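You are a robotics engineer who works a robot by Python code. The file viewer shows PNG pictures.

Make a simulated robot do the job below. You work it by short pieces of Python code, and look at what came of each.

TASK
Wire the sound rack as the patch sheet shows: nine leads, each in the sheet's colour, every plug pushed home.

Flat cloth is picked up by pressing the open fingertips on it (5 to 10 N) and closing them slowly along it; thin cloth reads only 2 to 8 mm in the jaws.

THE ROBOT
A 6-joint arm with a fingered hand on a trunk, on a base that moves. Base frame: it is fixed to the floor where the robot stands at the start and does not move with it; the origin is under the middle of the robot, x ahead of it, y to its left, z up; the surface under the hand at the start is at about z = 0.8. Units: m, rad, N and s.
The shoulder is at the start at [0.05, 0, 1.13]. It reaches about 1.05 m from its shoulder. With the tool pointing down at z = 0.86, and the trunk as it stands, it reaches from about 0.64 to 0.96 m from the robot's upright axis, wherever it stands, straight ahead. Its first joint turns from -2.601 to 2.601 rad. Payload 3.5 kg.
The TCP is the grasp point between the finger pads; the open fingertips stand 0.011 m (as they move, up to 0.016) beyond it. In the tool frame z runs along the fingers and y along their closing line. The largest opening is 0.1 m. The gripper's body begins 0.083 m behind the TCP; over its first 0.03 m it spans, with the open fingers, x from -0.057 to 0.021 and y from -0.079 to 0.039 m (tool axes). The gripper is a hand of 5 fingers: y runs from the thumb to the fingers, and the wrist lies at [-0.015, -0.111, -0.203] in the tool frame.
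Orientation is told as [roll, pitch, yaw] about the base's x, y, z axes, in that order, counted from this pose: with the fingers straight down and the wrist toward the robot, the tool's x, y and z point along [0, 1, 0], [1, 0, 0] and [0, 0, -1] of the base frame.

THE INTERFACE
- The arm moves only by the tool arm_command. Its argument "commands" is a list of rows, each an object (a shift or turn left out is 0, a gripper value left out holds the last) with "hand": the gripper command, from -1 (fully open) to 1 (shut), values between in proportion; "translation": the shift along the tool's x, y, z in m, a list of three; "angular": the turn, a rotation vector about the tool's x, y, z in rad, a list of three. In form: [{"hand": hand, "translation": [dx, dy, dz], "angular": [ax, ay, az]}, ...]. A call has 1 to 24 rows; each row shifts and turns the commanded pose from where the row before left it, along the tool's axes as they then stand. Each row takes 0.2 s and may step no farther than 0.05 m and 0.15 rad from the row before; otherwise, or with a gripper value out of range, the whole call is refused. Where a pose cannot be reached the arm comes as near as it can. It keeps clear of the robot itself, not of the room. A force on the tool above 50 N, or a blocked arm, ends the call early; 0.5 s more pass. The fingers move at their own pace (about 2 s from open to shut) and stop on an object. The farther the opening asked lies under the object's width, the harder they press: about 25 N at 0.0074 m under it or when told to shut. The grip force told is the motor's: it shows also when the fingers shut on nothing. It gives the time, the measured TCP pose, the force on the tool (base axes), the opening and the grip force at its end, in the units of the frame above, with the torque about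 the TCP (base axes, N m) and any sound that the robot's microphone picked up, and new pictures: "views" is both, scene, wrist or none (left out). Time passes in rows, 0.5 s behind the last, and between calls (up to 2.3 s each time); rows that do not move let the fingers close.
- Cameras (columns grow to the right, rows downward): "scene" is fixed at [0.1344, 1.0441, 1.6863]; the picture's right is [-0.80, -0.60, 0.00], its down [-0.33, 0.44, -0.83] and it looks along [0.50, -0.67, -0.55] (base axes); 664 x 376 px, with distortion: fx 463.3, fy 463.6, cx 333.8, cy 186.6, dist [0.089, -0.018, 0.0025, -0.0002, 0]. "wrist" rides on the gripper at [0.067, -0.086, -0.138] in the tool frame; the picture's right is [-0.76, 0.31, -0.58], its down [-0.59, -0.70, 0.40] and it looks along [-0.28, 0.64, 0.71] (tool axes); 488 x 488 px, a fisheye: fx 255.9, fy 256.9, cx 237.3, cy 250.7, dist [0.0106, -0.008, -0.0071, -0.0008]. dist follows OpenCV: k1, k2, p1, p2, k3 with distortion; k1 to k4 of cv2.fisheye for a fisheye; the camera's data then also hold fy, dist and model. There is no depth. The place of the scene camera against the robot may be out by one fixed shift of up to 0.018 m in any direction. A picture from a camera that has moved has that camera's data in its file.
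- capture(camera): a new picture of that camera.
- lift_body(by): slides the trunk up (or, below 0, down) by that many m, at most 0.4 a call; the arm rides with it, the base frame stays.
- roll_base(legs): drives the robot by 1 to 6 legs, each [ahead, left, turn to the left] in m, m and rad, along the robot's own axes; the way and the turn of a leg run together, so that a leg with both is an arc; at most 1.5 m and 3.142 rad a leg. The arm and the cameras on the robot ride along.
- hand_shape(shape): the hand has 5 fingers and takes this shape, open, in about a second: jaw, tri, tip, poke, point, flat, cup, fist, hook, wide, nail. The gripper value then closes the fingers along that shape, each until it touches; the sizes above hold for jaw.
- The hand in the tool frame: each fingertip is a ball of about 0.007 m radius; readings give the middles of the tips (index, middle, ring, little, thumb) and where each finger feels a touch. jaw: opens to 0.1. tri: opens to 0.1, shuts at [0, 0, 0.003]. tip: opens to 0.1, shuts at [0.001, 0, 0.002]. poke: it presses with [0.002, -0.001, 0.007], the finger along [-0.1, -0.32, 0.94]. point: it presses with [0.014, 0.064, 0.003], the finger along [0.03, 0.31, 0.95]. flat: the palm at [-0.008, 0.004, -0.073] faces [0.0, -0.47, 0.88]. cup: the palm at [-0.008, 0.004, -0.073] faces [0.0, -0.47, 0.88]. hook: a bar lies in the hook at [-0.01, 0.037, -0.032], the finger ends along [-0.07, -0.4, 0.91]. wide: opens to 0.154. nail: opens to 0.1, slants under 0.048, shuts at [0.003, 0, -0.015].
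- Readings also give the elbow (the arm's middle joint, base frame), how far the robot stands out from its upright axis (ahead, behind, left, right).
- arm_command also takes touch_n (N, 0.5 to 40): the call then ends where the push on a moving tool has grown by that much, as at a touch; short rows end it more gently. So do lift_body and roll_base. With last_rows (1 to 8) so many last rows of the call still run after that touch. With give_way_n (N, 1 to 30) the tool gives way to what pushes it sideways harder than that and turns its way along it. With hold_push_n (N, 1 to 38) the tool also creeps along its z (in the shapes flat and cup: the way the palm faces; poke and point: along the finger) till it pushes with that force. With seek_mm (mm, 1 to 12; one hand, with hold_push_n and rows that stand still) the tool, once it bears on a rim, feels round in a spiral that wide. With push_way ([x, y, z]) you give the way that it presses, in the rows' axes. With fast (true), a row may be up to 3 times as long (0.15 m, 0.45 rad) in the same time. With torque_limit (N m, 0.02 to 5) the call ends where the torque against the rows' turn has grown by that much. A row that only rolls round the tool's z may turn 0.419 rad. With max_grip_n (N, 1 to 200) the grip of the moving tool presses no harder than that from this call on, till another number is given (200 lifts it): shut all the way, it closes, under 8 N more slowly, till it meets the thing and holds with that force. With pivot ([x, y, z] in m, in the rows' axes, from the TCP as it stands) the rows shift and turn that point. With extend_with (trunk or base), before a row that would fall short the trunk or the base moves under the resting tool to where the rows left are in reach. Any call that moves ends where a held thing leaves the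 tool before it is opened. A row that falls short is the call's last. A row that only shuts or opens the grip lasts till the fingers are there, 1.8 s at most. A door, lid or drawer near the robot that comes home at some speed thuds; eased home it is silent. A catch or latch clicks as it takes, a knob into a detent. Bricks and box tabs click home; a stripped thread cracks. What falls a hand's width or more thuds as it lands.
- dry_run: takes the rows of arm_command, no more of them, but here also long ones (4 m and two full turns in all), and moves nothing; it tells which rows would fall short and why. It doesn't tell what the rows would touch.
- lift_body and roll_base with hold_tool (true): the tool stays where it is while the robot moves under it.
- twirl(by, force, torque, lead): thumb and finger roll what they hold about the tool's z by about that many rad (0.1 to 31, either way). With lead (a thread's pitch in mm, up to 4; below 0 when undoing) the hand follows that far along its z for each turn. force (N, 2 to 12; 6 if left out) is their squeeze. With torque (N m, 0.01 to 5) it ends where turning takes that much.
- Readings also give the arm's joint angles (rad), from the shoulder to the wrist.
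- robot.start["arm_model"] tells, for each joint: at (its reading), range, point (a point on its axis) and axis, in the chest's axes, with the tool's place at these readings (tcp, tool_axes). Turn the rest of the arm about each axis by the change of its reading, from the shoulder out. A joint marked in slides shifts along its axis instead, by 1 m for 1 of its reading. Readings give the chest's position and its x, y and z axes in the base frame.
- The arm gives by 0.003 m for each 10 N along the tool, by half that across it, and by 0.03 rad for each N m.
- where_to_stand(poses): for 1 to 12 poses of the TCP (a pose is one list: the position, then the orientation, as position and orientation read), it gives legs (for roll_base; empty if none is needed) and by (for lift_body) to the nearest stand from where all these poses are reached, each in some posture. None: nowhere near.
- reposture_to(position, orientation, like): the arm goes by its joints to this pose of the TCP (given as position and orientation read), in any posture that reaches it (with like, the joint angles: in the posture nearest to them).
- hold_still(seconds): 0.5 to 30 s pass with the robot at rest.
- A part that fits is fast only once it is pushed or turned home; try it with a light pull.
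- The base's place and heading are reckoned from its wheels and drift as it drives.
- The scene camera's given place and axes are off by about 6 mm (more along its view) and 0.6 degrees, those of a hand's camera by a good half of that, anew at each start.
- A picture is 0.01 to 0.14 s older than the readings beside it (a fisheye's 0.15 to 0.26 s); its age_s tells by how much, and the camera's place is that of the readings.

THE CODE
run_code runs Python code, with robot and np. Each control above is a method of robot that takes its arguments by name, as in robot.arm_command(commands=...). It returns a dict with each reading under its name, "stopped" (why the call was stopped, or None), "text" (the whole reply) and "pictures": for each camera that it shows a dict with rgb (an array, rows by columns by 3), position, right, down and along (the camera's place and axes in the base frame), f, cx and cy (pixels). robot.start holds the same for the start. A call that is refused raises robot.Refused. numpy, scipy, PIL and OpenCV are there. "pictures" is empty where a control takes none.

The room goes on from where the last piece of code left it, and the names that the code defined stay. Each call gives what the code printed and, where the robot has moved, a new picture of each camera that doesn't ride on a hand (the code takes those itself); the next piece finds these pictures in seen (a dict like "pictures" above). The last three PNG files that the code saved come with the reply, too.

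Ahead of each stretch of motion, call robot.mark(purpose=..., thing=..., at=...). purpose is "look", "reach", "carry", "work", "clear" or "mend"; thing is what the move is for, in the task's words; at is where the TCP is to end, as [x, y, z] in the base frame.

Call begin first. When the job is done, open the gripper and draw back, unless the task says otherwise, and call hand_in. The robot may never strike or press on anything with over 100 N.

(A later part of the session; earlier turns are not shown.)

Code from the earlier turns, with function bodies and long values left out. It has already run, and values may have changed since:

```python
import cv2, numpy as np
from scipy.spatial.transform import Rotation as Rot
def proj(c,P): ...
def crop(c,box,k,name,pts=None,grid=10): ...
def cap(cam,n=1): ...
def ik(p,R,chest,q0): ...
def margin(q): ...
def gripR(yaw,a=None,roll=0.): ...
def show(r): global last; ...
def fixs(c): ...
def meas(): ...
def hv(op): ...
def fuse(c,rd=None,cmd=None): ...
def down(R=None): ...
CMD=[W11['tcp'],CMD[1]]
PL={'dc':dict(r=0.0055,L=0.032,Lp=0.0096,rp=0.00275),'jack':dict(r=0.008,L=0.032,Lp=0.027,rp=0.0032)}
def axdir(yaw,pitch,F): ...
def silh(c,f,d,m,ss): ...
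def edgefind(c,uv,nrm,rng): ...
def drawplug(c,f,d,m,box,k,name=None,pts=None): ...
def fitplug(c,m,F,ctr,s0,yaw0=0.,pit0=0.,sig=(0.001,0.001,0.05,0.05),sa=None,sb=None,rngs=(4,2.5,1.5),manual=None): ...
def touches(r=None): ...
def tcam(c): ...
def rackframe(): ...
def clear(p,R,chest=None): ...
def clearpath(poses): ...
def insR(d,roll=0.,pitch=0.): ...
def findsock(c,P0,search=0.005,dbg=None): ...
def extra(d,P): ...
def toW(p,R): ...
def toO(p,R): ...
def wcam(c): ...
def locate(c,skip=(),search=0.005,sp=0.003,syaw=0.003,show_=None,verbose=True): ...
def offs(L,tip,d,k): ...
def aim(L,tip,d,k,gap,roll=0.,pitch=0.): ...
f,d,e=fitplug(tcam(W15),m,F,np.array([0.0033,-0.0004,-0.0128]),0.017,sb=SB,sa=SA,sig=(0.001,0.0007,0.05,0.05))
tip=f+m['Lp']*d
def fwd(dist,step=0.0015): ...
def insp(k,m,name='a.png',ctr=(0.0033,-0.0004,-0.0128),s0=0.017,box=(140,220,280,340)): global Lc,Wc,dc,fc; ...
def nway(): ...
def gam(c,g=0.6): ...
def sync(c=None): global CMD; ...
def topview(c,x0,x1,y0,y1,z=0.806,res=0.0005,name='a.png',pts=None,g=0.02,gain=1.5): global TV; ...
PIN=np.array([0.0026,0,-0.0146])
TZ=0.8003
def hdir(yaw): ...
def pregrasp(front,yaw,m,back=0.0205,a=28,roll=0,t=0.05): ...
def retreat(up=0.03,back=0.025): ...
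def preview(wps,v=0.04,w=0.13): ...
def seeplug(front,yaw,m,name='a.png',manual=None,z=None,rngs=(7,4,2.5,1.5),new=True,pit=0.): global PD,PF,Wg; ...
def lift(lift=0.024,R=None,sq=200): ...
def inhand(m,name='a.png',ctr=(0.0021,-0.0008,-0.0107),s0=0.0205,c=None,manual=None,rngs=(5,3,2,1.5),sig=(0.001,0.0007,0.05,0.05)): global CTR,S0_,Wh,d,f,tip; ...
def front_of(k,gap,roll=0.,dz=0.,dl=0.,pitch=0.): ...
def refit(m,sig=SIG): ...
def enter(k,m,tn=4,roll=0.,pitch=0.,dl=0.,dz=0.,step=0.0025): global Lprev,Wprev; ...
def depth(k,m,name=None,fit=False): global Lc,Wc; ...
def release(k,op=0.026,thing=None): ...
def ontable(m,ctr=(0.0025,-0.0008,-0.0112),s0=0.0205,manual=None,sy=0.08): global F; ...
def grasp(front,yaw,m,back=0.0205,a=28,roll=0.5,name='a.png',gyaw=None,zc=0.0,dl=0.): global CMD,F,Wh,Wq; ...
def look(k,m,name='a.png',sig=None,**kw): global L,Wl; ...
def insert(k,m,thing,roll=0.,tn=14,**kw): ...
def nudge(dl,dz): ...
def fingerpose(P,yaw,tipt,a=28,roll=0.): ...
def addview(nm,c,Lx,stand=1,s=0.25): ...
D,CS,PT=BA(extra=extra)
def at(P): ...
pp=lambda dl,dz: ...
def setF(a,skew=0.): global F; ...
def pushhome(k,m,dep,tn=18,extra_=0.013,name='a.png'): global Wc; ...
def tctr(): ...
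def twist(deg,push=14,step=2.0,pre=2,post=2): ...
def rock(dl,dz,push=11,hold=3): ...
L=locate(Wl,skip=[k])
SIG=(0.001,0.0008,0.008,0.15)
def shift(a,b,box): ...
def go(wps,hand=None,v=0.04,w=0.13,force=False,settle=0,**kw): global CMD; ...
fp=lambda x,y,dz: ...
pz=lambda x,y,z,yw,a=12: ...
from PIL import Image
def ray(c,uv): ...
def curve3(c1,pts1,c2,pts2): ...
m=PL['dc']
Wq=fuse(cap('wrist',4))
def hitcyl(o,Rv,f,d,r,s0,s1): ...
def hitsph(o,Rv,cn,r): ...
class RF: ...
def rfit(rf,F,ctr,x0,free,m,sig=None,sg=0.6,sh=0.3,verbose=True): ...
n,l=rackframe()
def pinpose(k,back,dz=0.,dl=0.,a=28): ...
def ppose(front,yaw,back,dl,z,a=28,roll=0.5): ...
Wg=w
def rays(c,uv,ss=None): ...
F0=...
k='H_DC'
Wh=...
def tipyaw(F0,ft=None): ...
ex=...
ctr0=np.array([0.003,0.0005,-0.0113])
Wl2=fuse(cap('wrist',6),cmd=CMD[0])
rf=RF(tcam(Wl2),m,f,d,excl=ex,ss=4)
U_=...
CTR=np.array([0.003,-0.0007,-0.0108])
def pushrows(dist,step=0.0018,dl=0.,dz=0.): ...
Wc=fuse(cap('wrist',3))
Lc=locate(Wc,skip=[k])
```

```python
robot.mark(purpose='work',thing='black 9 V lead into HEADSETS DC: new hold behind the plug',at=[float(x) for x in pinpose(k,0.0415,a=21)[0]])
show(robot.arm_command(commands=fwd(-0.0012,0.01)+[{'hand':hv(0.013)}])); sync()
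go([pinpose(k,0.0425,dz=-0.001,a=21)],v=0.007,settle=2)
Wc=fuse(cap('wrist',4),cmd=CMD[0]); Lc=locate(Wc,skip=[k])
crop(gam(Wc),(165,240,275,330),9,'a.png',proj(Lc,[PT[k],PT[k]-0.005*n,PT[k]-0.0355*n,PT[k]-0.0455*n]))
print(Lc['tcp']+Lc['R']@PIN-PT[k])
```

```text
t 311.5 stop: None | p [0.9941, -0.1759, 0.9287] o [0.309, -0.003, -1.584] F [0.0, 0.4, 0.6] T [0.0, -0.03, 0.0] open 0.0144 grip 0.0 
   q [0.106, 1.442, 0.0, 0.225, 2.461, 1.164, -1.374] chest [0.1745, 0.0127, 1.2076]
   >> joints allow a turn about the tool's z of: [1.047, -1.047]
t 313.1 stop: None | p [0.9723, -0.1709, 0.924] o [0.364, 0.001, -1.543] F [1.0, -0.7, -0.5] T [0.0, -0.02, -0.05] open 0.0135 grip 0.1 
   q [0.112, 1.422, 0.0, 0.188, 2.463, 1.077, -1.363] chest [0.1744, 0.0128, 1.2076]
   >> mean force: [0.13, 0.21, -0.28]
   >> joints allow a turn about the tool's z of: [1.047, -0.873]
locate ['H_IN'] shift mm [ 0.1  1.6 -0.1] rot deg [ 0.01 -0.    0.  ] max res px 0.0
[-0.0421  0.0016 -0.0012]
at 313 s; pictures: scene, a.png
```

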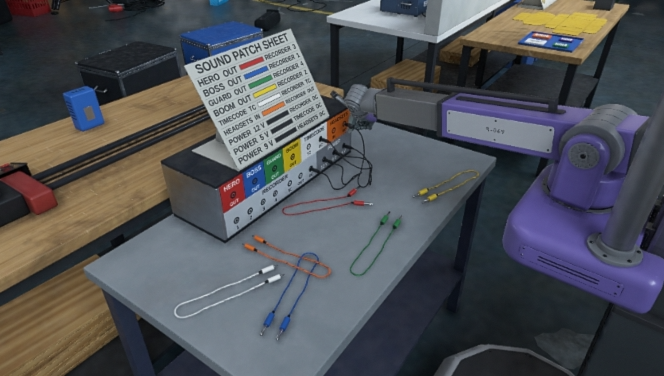

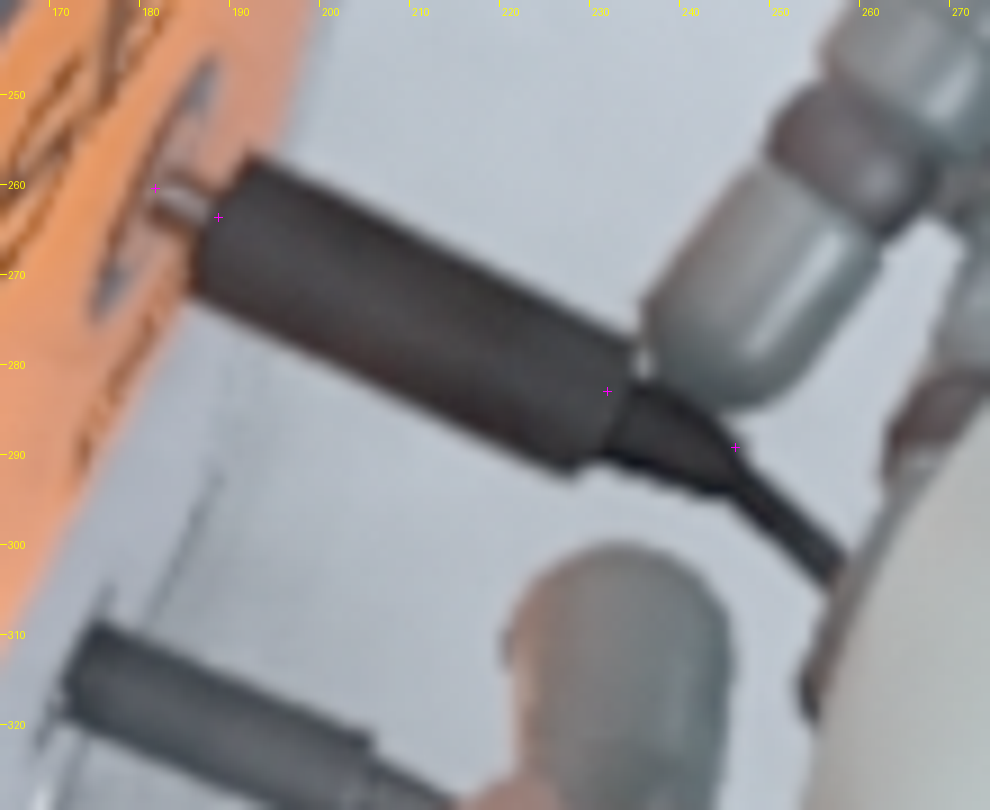

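```python
robot.mark(purpose='work',thing='black 9 V lead into HEADSETS DC: push home',at=[float(x) for x in pinpose(k,0.036,dz=0.002,a=21)[0]])
go([(CMD[0]+[0,-0.0016,0.002],CMD[1])],v=0.004)
r=show(robot.arm_command(commands=[{'hand':1.0}]+pushrows(0.019,dz=0.001),touch_n=24,max_grip_n=20))
Wc=fuse(cap('wrist',3)); Lc=locate(Wc,skip=[k])
crop(gam(Wc),(165,240,275,330),9,'a.png',proj(Lc,[PT[k],PT[k]-0.005*n,PT[k]-0.0305*n]))
```

```text
t 313.6 stop: None | p [0.9712, -0.1723, 0.9255] o [0.364, 0.002, -1.543] F [0.2, 0.0, -0.2] T [-0.03, 0.01, 0.01] open 0.0135 grip 0.0 
   q [0.113, 1.424, 0.0, 0.188, 2.464, 1.077, -1.368] chest [0.1744, 0.0127, 1.2076]
   >> joints allow a turn about the tool's z of: [1.047, -0.873]
t 316.8 stop: stopped in row 11: the force on the tool changed by as much as was asked; the commanded pose now lies on the row's line, as far along as the tool got | p [0.9748, -0.173, 0.9261] o [0.367, 0.004, -1.542] F [-7.7, -1.5, 0.7] T [0.0, -0.11, -0.02] open 0.0001 grip 19.7 
   q [0.115, 1.426, 0.0, 0.194, 2.464, 1.079, -1.367] chest [0.174, 0.013, 1.2084]
   >> touch: [[0.0074, 0.0048, -0.0096], -, -, -, [0.0058, -0.0043, -0.0092]]
   >> joints allow a turn about the tool's z of: [1.047, -0.873]
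   >> heard: snap
   >> stopped in row 11: the force on the tool changed by as much as was asked; the commanded pose now lies on the row's line, as far along as the tool got
locate ['H_IN'] shift mm [0.6 0.  0. ] rot deg [-0. -0.  0.] max res px 0.0
at 317 s; pictures: scene, a.png
```

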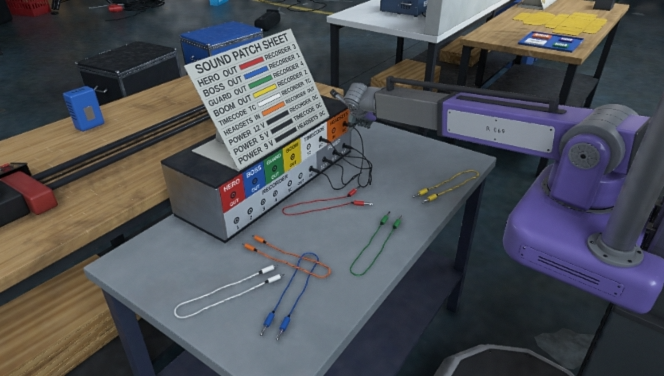

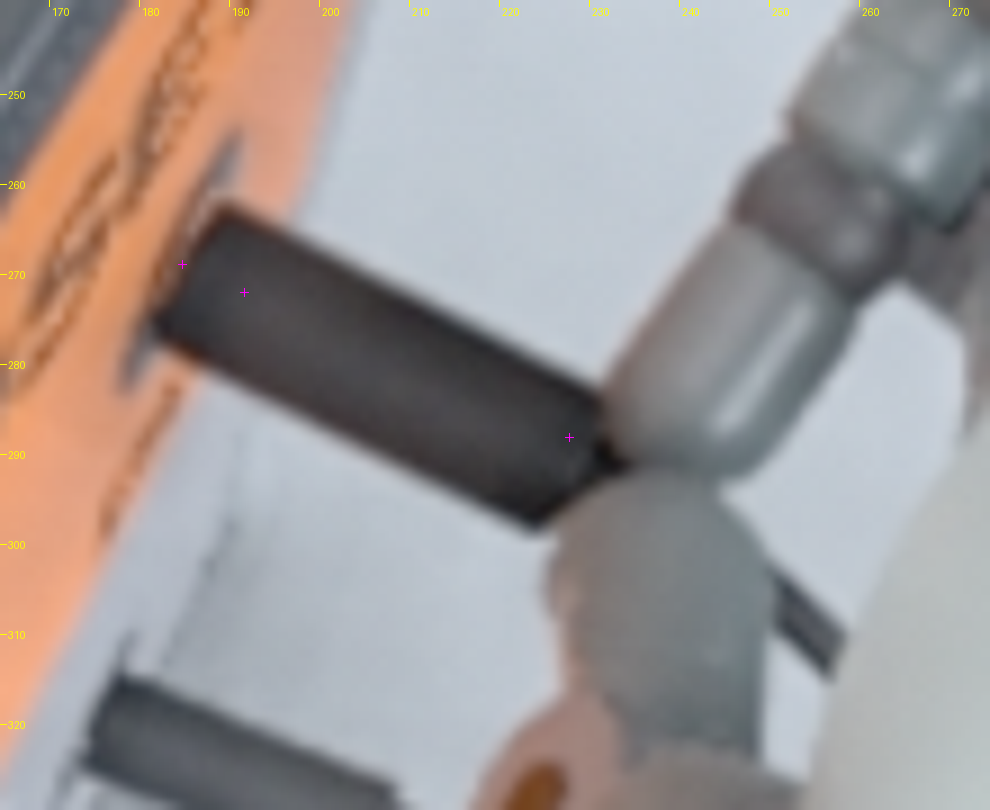

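```python
c=fixs(cap('scene',10))
topview(c,0.52,1.04,-0.42,0.72,TZ+0.007,0.00085,'top.png',g=0.04,gain=1.35)
topview(c,0.62,1.02,0.28,0.70,TZ+0.007,0.0004,'top2.png',g=0.02,gain=1.2)
crop(c,(270,120,400,240),8,'sc.png')
```

```text
at 317 s; pictures: top.png, top2.png, sc.png
```

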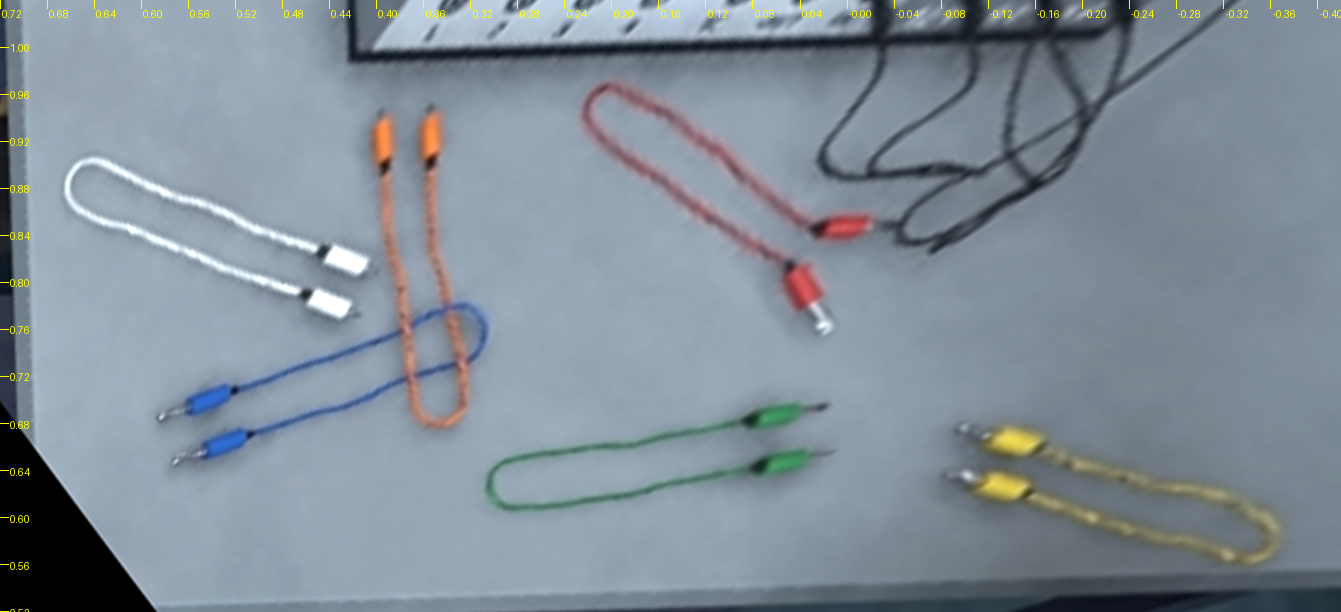

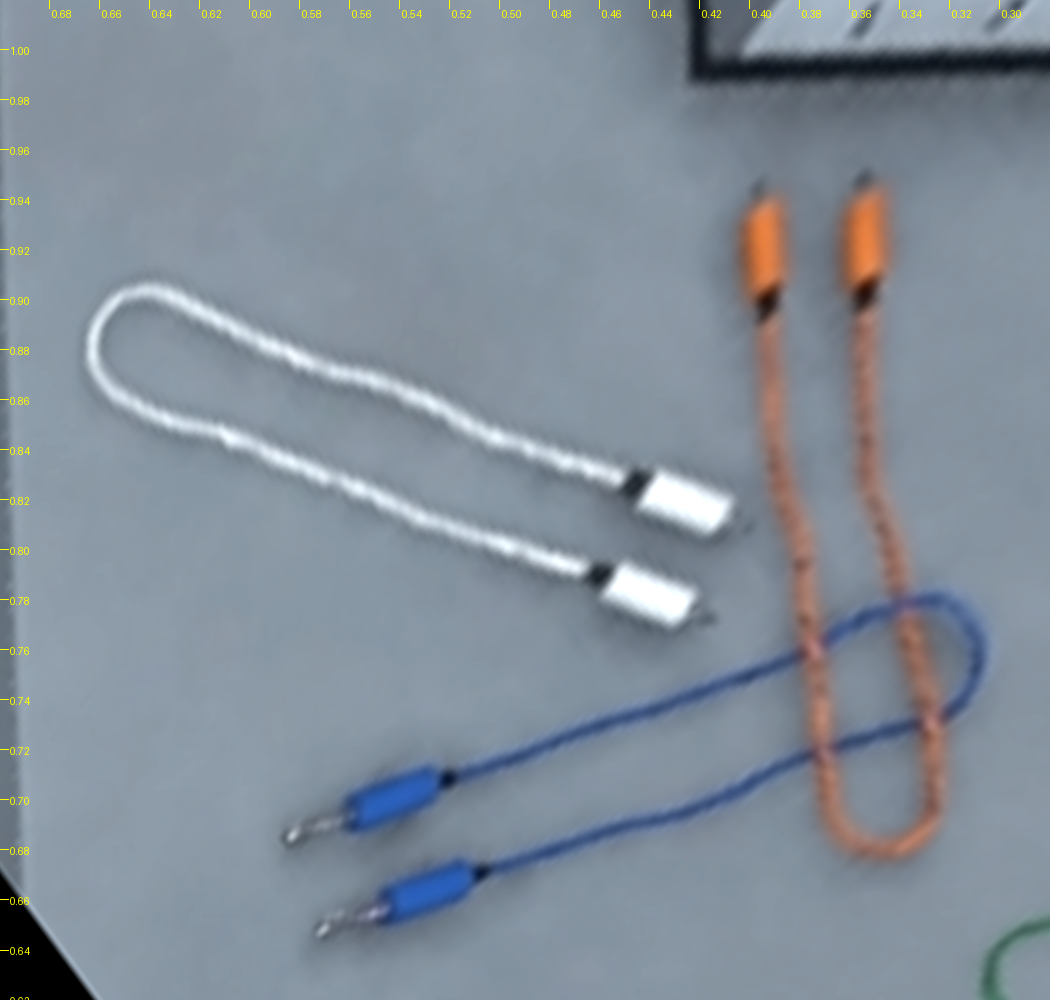

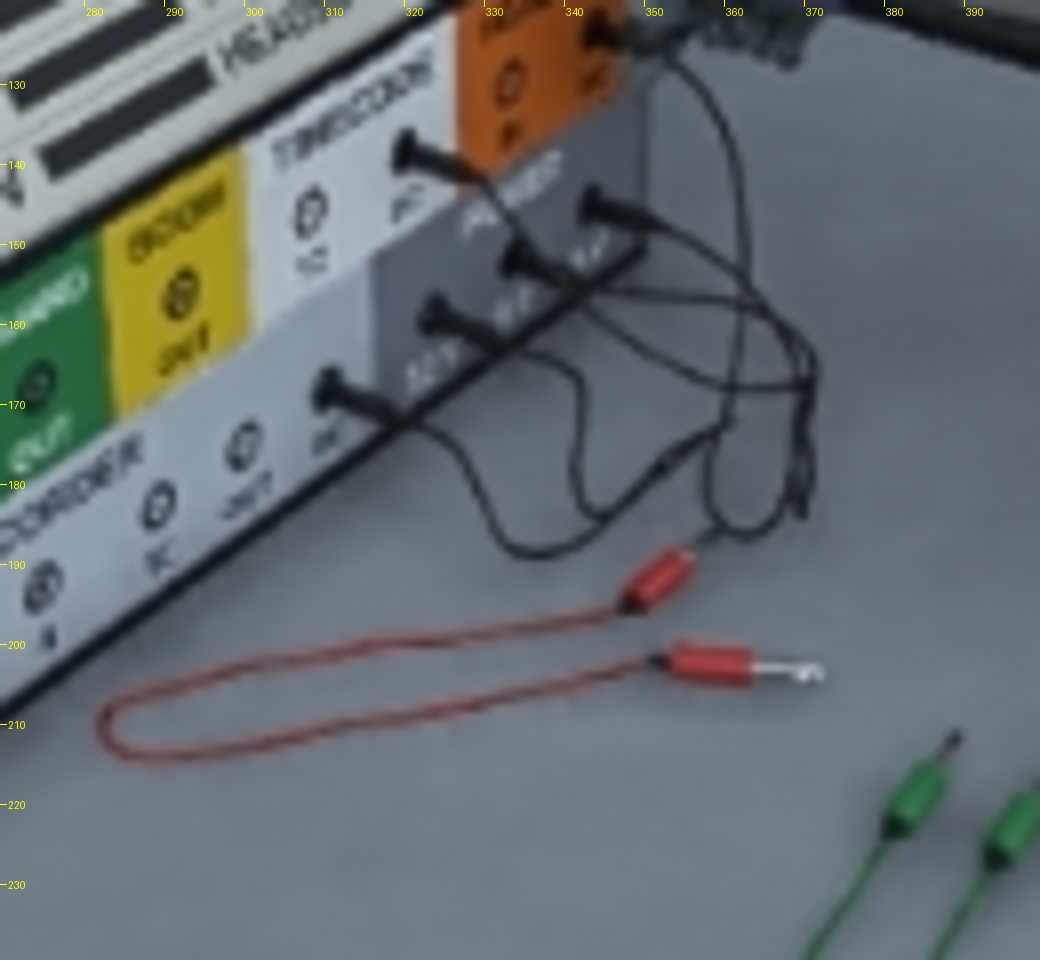

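```python
m=PL['jack']
front=np.array([0.848,-0.019,TZ+0.008]); yaw=np.radians(-85)
q0=np.array(last['joint angles']); ch=last['chest position']
for a_ in (20,24,28):
  for ro in (0,8,-8):
    q=q0.copy()
    for t in np.linspace(0,-85,8):
        p_,R_=ppose(front,np.radians(t),0.023,0,TZ+0.009,a=a_,roll=ro); q=ik(p_,R_,ch,q)
    print(a_,ro,q.round(2),margin(q).min().round(2),{k_:round(float(x),3) for k_,x in clear(p_,R_).items()},(p_+R_@np.array([0.07,-0.094,-0.146])).round(3))
for a_ in (20,24,28):
    p_,R_=pinpose('R3',0.023,a=a_); q=ik(p_,R_,ch,q0); print(a_,q.round(2),margin(q).min().round(2),{k_:round(float(x),3) for k_,x in clear(p_,R_).items()})
print({k_:PT[k_].round(4) for k_ in PT})
```

```text
20 0 [-0.11  1.27  0.    0.29  2.86  1.94  0.13] 0.0 {'wrist': 0.003, 'base': 0.043, 'cam': 0.048, 'fore': 0.064, 'palm': 0.097, 'kn': 0.162} [ 0.941 -0.006  0.956]
20 8 [-0.11  1.28  0.    0.26  2.87  1.81  0.17] -0.01 {'wrist': 0.028, 'base': 0.061, 'cam': 0.069, 'fore': 0.09, 'palm': 0.107, 'kn': 0.166} [ 0.92  -0.008  0.967]
20 -8 [-0.11  1.26  0.    0.31  2.85  2.06  0.09] -0.05 {'wrist': -0.02, 'base': 0.026, 'cam': 0.028, 'fore': 0.041, 'palm': 0.088, 'kn': 0.158} [ 0.961 -0.005  0.941]
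24 0 [-0.13  1.26  0.    0.29  2.81  1.94  0.17] 0.04 {'wrist': 0.004, 'base': 0.044, 'cam': 0.048, 'fore': 0.064, 'palm': 0.097, 'kn': 0.162} [0.94  0.004 0.957]
24 8 [-0.13  1.27  0.    0.26  2.82  1.82  0.22] 0.04 {'wrist': 0.028, 'base': 0.061, 'cam': 0.07, 'fore': 0.089, 'palm': 0.107, 'kn': 0.166} [0.919 0.002 0.968]
24 -8 [-0.13  1.25  0.    0.31  2.8   2.06  0.12] -0.05 {'wrist': -0.018, 'base': 0.028, 'cam': 0.029, 'fore': 0.042, 'palm': 0.089, 'kn': 0.159} [0.96  0.006 0.942]
28 0 [-0.14  1.25  0.    0.29  2.77  1.95  0.21] 0.04 {'wrist': 0.004, 'base': 0.044, 'cam': 0.049, 'fore': 0.064, 'palm': 0.098, 'kn': 0.163} [0.939 0.014 0.957]
28 8 [-0.14  1.26  0.    0.26  2.78  1.83  0.26] 0.07 {'wrist': 0.027, 'base': 0.061, 'cam': 0.07, 'fore': 0.088, 'palm': 0.106, 'kn': 0.165} [0.918 0.012 0.969]
28 -8 [-0.14  1.24  0.    0.32  2.75  2.07  0.15] -0.06 {'wrist': -0.017, 'base': 0.029, 'cam': 0.029, 'fore': 0.043, 'palm': 0.089, 'kn': 0.159} [0.959 0.016 0.942]
20 [-0.49  1.33  0.    0.3   2.41  1.41 -0.84] 0.03 {'wrist': 0.059, 'base': 0.043, 'cam': -0.008, 'fore': 0.112, 'palm': 0.024, 'kn': 0.049}
24 [-0.5   1.32  0.    0.29  2.37  1.37 -0.78] 0.04 {'wrist': 0.069, 'base': 0.051, 'cam': 0.0, 'fore': 0.122, 'palm': 0.029, 'kn': 0.051}
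28 [-0.5   1.31  0.    0.28  2.33  1.32 -0.72] 0.05 {'wrist': 0.078, 'base': 0.059, 'cam': 0.01, 'fore': 0.132, 'palm': 0.033, 'kn': 0.053}
{'HERO': array([0.994 , 0.3667, 0.9392]), 'BOSS': array([0.9967, 0.2823, 0.9392]), 'GUARD': array([0.9995, 0.1971, 0.9392]), 'BOOM': array([1.0022, 0.1123, 0.9392]), 'T_TC': array([1.0048, 0.0316, 0.9392]), 'T_DC': array([ 1.0069, -0.0321,  0.9392]), 'H_IN': array([ 1.0093, -0.108 ,  0.9392]), 'H_DC': array([ 1.0114, -0.1719,  0.9392]), 'R1': array([0.9939, 0.3687, 0.8515]), 'R2': array([0.9957, 0.3139, 0.8515]), 'R3': array([0.9974, 0.2593, 0.8515]), 'R4': array([0.9992, 0.2043, 0.8515]), 'R_TC': array([1.0015, 0.1345, 0.8515]), 'R_OUT': array([1.0032, 0.0796, 0.8515]), 'R_DC': array([1.005 , 0.0248, 0.8515]), 'P12': array([ 1.0074, -0.0501,  0.8515]), 'Pb': array([ 1.0094, -0.11  ,  0.8515]), 'Pc': array([ 1.0113, -0.1699,  0.8515]), 'far': array([ 0.7749, -0.3695,  0.8055]), 'g1': array([0.6868, 0.0613, 0.808 ]), 'g1t': array([0.6945, 0.0193, 0.8088]), 'g2': array([0.6473, 0.0545, 0.8082]), 'g2t': array([0.6544, 0.0113, 0.8084]), 'near': array([ 0.7394, -0.3504,  0.8059]), 'tc': array([ 0.5623, -0.5115,  0.7993]), 'y1': array([ 0.6653, -0.1398,  0.8083]), 'y2': array([ 0.6269, -0.1296,  0.8082]), 'y2t': array([ 0.6382, -0.0865,  0.8078])}
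at 317 s; pictures: none, as the robot has not moved
```

```python
tc=tcam(Wh)
ft=np.array(last['fingertips'])
crop(gam(Wc),(200,190,330,340),7,'a.png',proj(tc,ft))
crop(gam(Wg),(200,190,330,340),7,'b.png',proj(tc,Wg['tips']))
print(ft)
def onx(uv,x):
    r=rays(tc,[uv])[0]; return (tc['position']+r*(x-tc['position'][0])/r[0]).round(4)
for uv in [(268,288),(277,268),(296,246)]: print(uv,onx(uv,-0.010))
```

```text
[[ 0.0054  0.0058 -0.0161]
 [-0.0084 -0.0163 -0.0484]
 [-0.0226 -0.0198 -0.053 ]
 [-0.0311 -0.0165 -0.063 ]
 [ 0.0021 -0.0087 -0.0143]]
(268, 288) [-0.01    0.0071 -0.0261]
(277, 268) [-0.01    0.0225 -0.0298]
(296, 246) [-0.01    0.0348 -0.0448]
at 317 s; pictures: a.png, b.png
```

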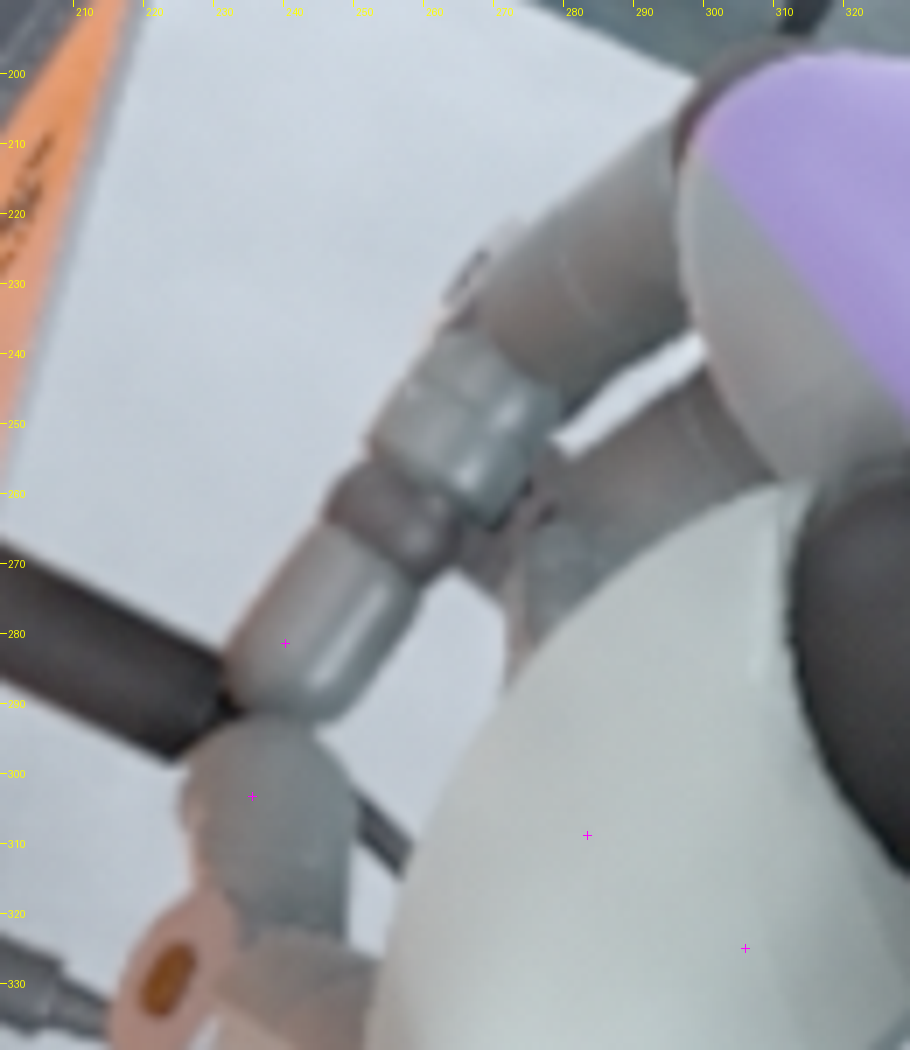

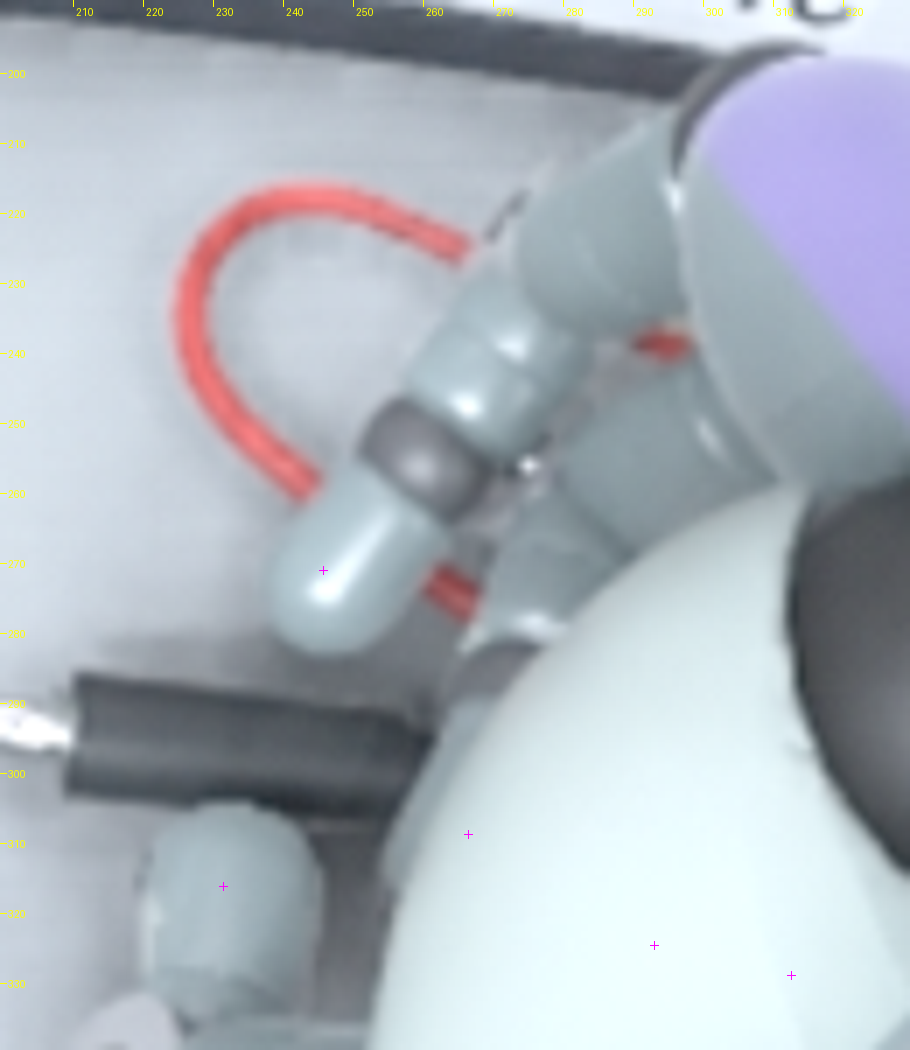

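```python
print(Wg['tips'])
tp=Wg['tips'][1]
r=rays(tc,[(269,285)])[0]; ts=np.linspace(0.11,0.18,15); P_=tc['position']+ts[:,None]*r
print(np.c_[P_,np.linalg.norm(P_-tp,axis=1)].round(4))
ti=Wg['tips'][0]
r=rays(tc,[(259,255)])[0]; P_=tc['position']+ts[:,None]*r
print(np.c_[P_,np.linalg.norm(P_-ti,axis=1)].round(4))
```

```text
[[ 0.0031  0.0176 -0.0135]
 [-0.0084 -0.0118 -0.0332]
 [-0.0242 -0.0158 -0.0409]
 [-0.0326 -0.0163 -0.049 ]
 [ 0.0018 -0.0182 -0.0147]]
[[ 0.0155 -0.0231 -0.0648  0.0412]
 [ 0.0133 -0.0202 -0.0614  0.0366]
 [ 0.011  -0.0173 -0.058   0.032 ]
 [ 0.0088 -0.0144 -0.0546  0.0276]
 [ 0.0065 -0.0116 -0.0512  0.0234]
 [ 0.0043 -0.0087 -0.0478  0.0196]
 [ 0.002  -0.0058 -0.0444  0.0164]
 [-0.0002 -0.0029 -0.0409  0.0143]
 [-0.0025 -0.     -0.0375  0.0139]
 [-0.0048  0.0028 -0.0341  0.0151]
 [-0.007   0.0057 -0.0307  0.0178]
 [-0.0093  0.0086 -0.0273  0.0213]
 [-0.0115  0.0115 -0.0239  0.0253]
 [-0.0138  0.0144 -0.0205  0.0296]
 [-0.016   0.0172 -0.0171  0.0341]]
[[ 0.0259 -0.0145 -0.0665  0.066 ]
 [ 0.0241 -0.0112 -0.0631  0.0611]
 [ 0.0223 -0.0079 -0.0598  0.0562]
 [ 0.0205 -0.0047 -0.0565  0.0514]
 [ 0.0187 -0.0014 -0.0531  0.0466]
 [ 0.0169  0.0019 -0.0498  0.0419]
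 [ 0.0151  0.0051 -0.0465  0.0372]
 [ 0.0133  0.0084 -0.0431  0.0327]
 [ 0.0115  0.0117 -0.0398  0.0283]
 [ 0.0098  0.015  -0.0365  0.0241]
 [ 0.008   0.0182 -0.0331  0.0202]
 [ 0.0062  0.0215 -0.0298  0.017 ]
 [ 0.0044  0.0248 -0.0265  0.0149]
 [ 0.0026  0.028  -0.0231  0.0142]
 [ 0.0008  0.0313 -0.0198  0.0153]]
at 317 s; pictures: none, as the robot has not moved
```

```python
release('H_DC',0.027,'black 9 V plug in HEADSETS DC')
gy=np.radians(-80)
pg=pregrasp(front,gy,m,back=0.023,a=20,roll=6,t=0.05)
robot.mark(purpose='reach',thing='red lead, first plug',at=[float(x) for x in pg[0]])
r0=retreat(0.035,0.035)
wps=[r0,(np.array([0.86,-0.09,0.965]),gripR(np.radians(-25),np.radians(21),np.radians(3))),(np.array([0.835,0.02,0.90]),gripR(np.radians(-70),np.radians(20),np.radians(6))),pg]
preview(wps,0.03); go(wps,v=0.03,settle=2)
front,yaw=seeplug(front,yaw,m,'a.png')
topview(wcam(Wg),0.74,0.94,-0.08,0.12,TZ+0.008,0.0002,'top.png',g=0.01)
Image.fromarray(np.clip(gam(Wg)['rgb'],0,255).astype(np.uint8)).resize((976,976)).save('w.png')
```

```text
t 318.1 stop: None | p [0.9747, -0.1716, 0.9253] o [0.366, 0.001, -1.541] F [0.3, -0.2, 0.6] T [0.01, -0.01, 0.01] open 0.027 grip 0.1 
   q [0.113, 1.426, 0.0, 0.194, 2.464, 1.079, -1.368] chest [0.174, 0.013, 1.2078]
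   >> joints allow a turn about the tool's z of: [1.047, -0.873]
rows 15 margins [2.3995 0.6678 0.0932 0.027  0.1091 1.6056] jump 0.13 q [-0.1473  1.3311  0.      0.2384  2.8354  1.8823  0.0952] {'wrist': 0.045, 'base': 0.072, 'cam': 0.072, 'fore': 0.109, 'palm': 0.08, 'kn': 0.096}
t 321.6 stop: None | p [0.838, 0.0162, 0.8419] o [0.353, 0.105, -2.967] F [0.5, 0.2, 0.5] T [0.02, -0.02, -0.01] open 0.0271 grip 0.0 
   q [-0.148, 1.332, 0.0, 0.237, 2.834, 1.881, 0.096] chest [0.174, 0.0135, 1.2079]
   >> mean force: [0.01, -0.19, -0.68]
   >> joints allow a turn about the tool's z of: [0.0, -2.967]
fit: front 13.6 mm ahead, off left/up 2.4 -0.1 mm, yaw -6.0 pitch 0.0 deg, rms 0.42 px
front [ 0.8489 -0.0175  0.8082] yaw -91.0 box 131 266
at 322 s; pictures: scene, a.png, top.png, w.png
```

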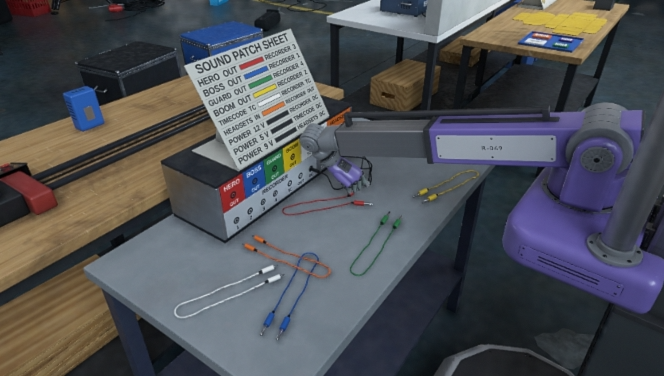

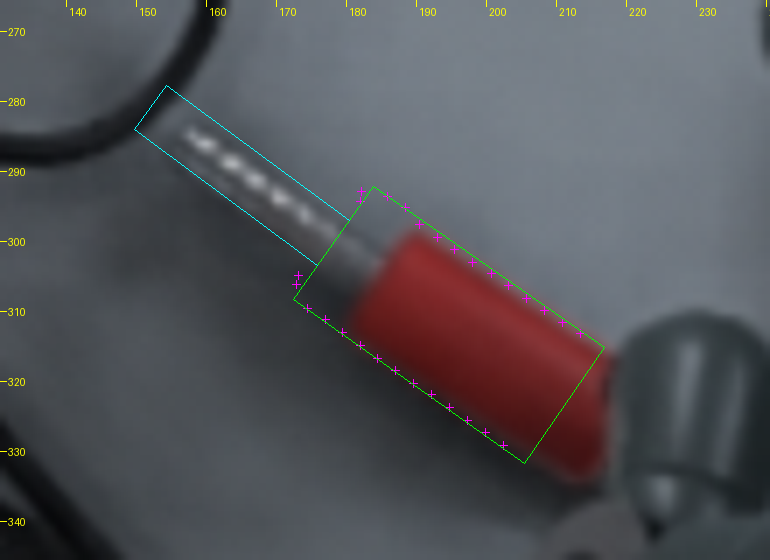

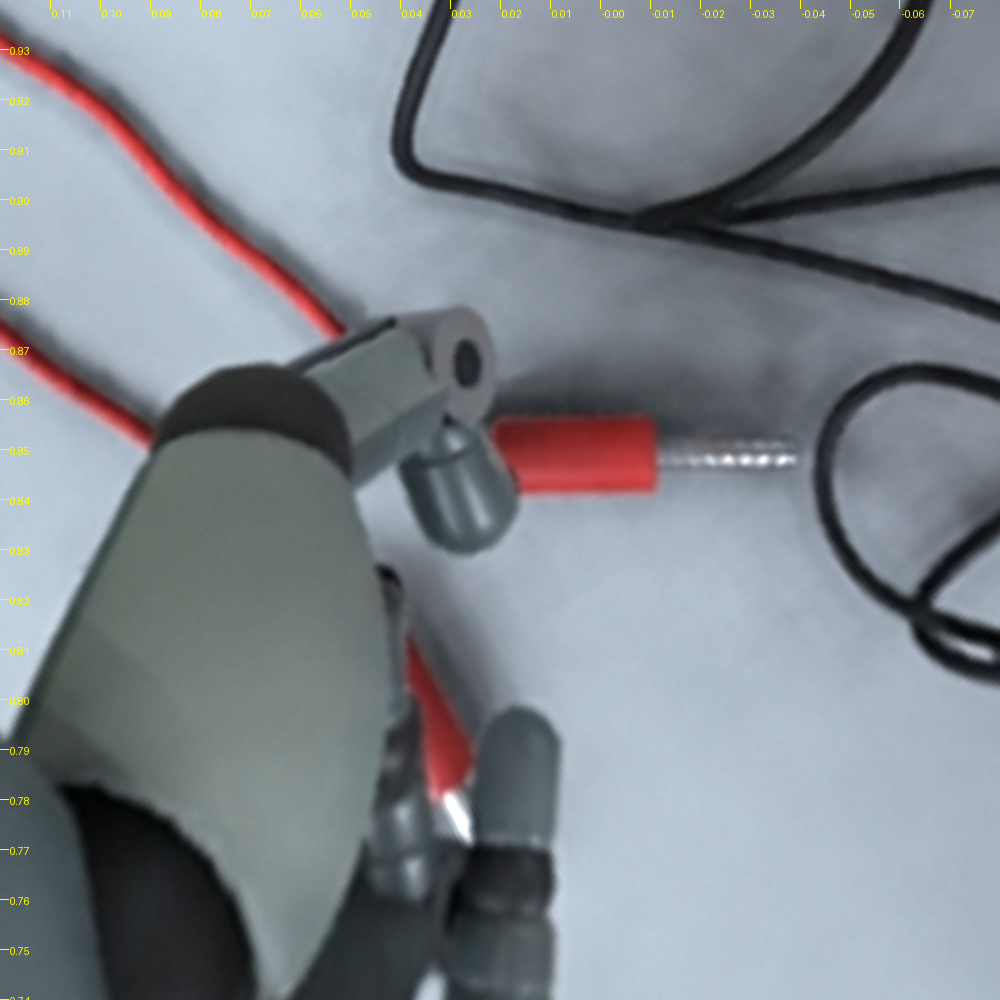

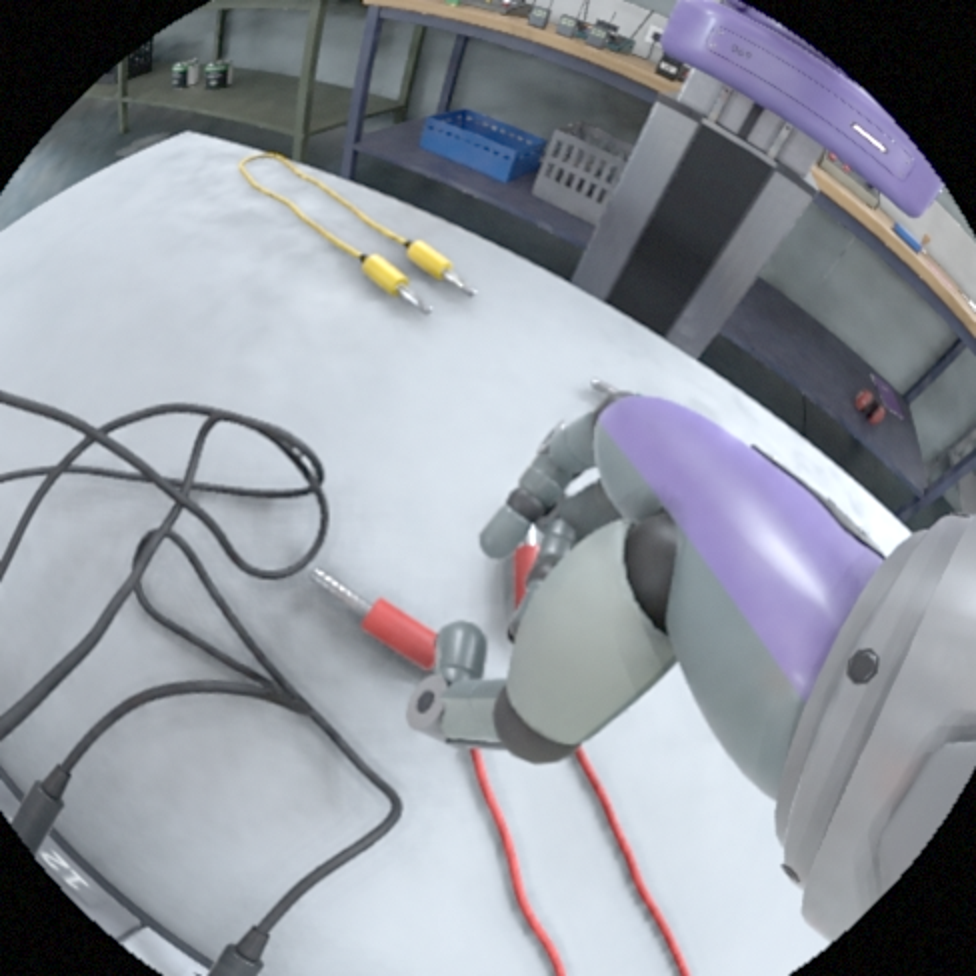

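```python
I=Wg['rgb']; print(I[312,198],I[300,200],I[322,186],I[305,196],I[318,190],I[296,176], I[300,180])
crop(gam(Wg),(150,275,230,345),12,'a.png')
```

```text
[116.6667  38.6667  39.6667] [102.6667 110.6667 120.    ] [39.6667 42.     44.6667] [132.      42.3333  43.3333] [73.     21.6667 21.3333] [88.6667 92.     98.6667] [ 97.     100.3333 106.6667]
at 322 s; pictures: a.png
```

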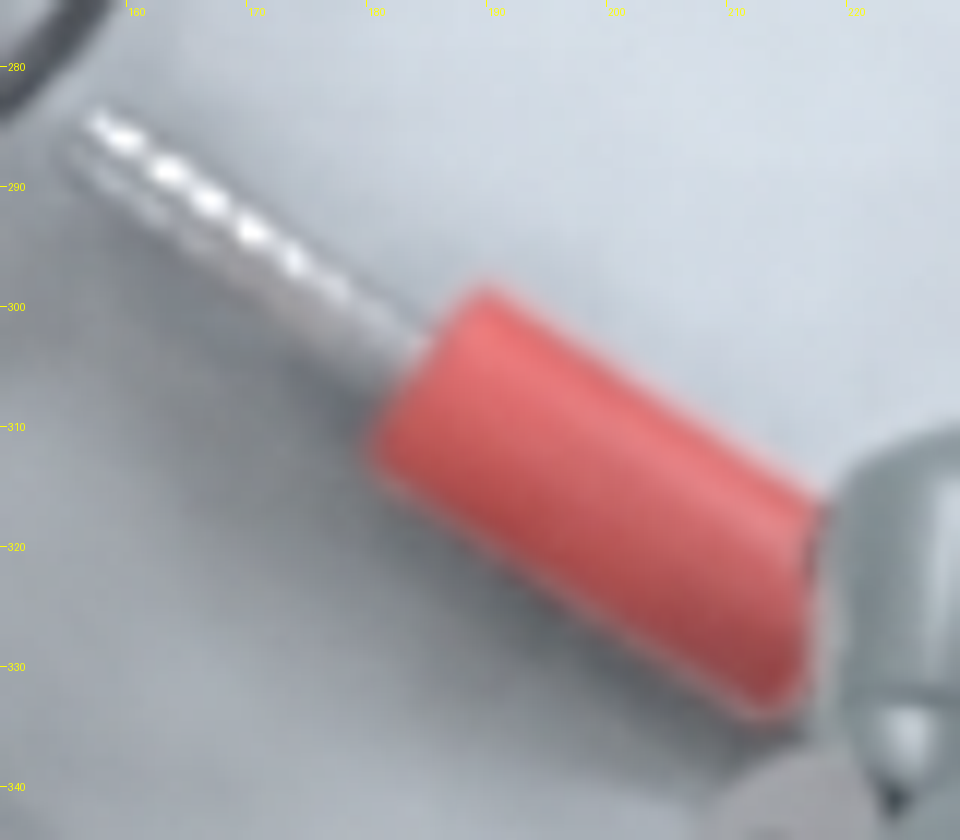

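```python
PL['jack']=m=dict(r=0.0075,L=0.033,Lp=0.030,rp=0.0032,rr=0.0045,gray=False)
front,yaw=seeplug(np.array([0.849,-0.011,TZ+0.0075]),np.radians(-90),m,'a.png',new=False,rngs=(4,2.5,1.5))
cw=wcam(Wg); Fw=Rot.from_euler('z',yaw).as_matrix()
rf=RF(cw,m,front,hdir(yaw),excl=[[(214,320),(218,312),(228,305),(260,305),(260,360),(205,360),(207,339),(214,336)],[(140,270),(163,270),(154,284),(140,292)]],ss=4)
X,U_=rfit(rf,Fw,front-0.02*hdir(yaw),[0.02,0,0,0,0],[0,1,3,5,6,7,8,9,10],m,sg=1.0,sh=0.8); rf.showfit(*U_,'b.png',5)
```

```text
fit: front 14.4 mm ahead, off left/up 0.1 -0.0 mm, yaw 0.0 pitch -0.0 deg, rms 0.18 px
front [ 0.8491 -0.0104  0.8078] yaw -90.0 box 138 271
s 19.9 left -0.1 up 0.0 yaw 0.3±0.1 pitch 0.0±0.0 r 7.19 L 30.40 sg 0.50 sh -0.62 Lp 29.53 rp 2.05 rms 6.41
at 322 s; pictures: a.png, b.png
```

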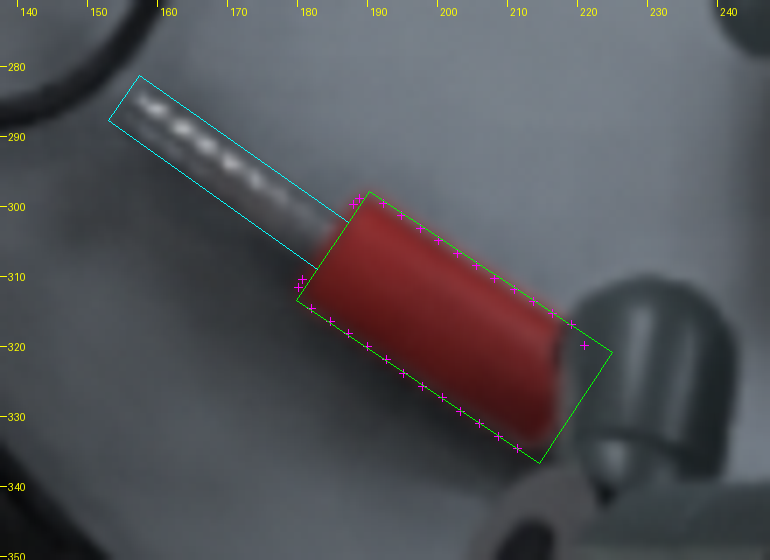

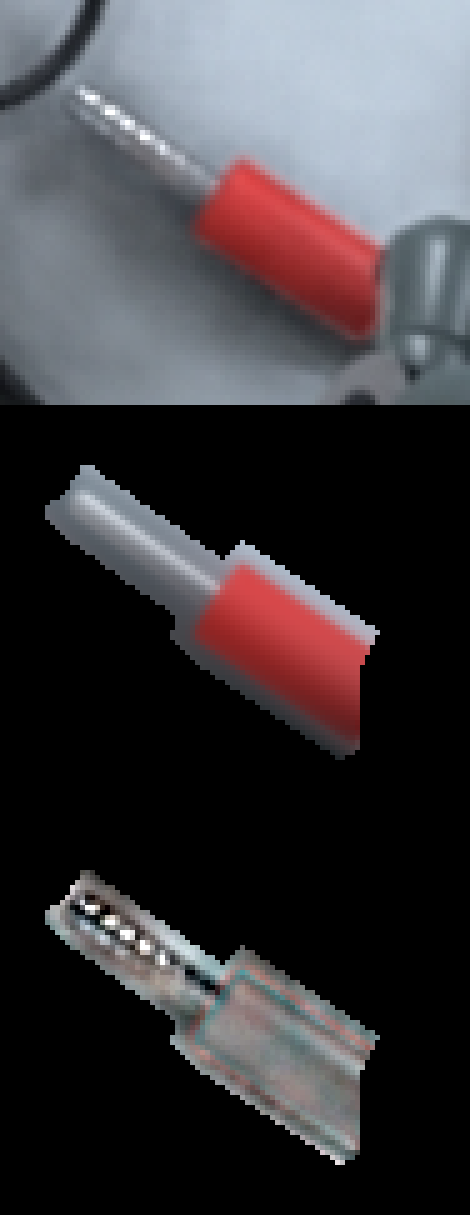

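```python
m.update(r=0.0073,L=0.0315,Lp=0.030,rp=0.0031)
gy=np.radians(-81)
robot.mark(purpose='reach',thing='red lead, first plug',at=[float(x) for x in ppose(front,yaw,0.022,0,TZ+0.009,21,5)[0]])
ok=grasp(front,yaw,m,back=0.022,a=21,roll=5,gyaw=gy,zc=0.0005)
if ok:
    F0=toW(Wq['tcp'],Wq['R'])[1].T@Rot.from_euler('z',gy).as_matrix(); F=F0@Rot.from_euler('z',np.radians(-3)).as_matrix()
    print(last['fingertips'],np.degrees(tipyaw(F0)))
    Pc_=Wq['tcp']+Wq['R']@((Wq['tips'][0]+Wq['tips'][4])/2); Pc_[2]=TZ+m['r']; ctr0=Wq['R'].T@(Pc_-Wq['tcp']); print(ctr0)
    ontable(m,ctr0,s0=0.022,sy=0.15); drawplug(gam(tcam(Wq)),f,d,m,(150,240,280,335),7,'a.png')
    print(np.degrees(np.arctan2(*(F0.T@d)[[1,0]])))
```

```text
t 324.3 stop: None | p [0.8514, 0.0095, 0.7978] o [0.364, 0.094, -2.981] F [0.1, 0.0, 0.9] T [0.03, 0.11, -0.02] open 0.0271 grip 0.0 
   q [-0.138, 1.278, 0.0, 0.265, 2.829, 1.843, 0.119] chest [0.174, 0.0135, 1.2079]
   >> touch: [-, -, [-0.0325, 0.0293, -0.0296], -, -]
   >> joints allow a turn about the tool's z of: [0.0, -2.967]
t 326.7 stop: None | p [0.8513, 0.0098, 0.7975] o [0.365, 0.092, -2.981] F [0.7, 0.8, 2.2] T [-0.01, -0.03, 0.0] open 0.0076 grip 4.7 
   q [-0.138, 1.278, 0.0, 0.265, 2.829, 1.843, 0.119] chest [0.1739, 0.0135, 1.2079]
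   >> mean force: [0.79, -0.27, 2.24]
   >> touch: [[0.0028, 0.0057, -0.0131], -, -, -, [0.001, -0.0064, -0.01]]
   >> joints allow a turn about the tool's z of: [0.0, -2.967]
pinch height [0.8123 0.8142]
NO GRIP
at 327 s; pictures: scene, a.png
```

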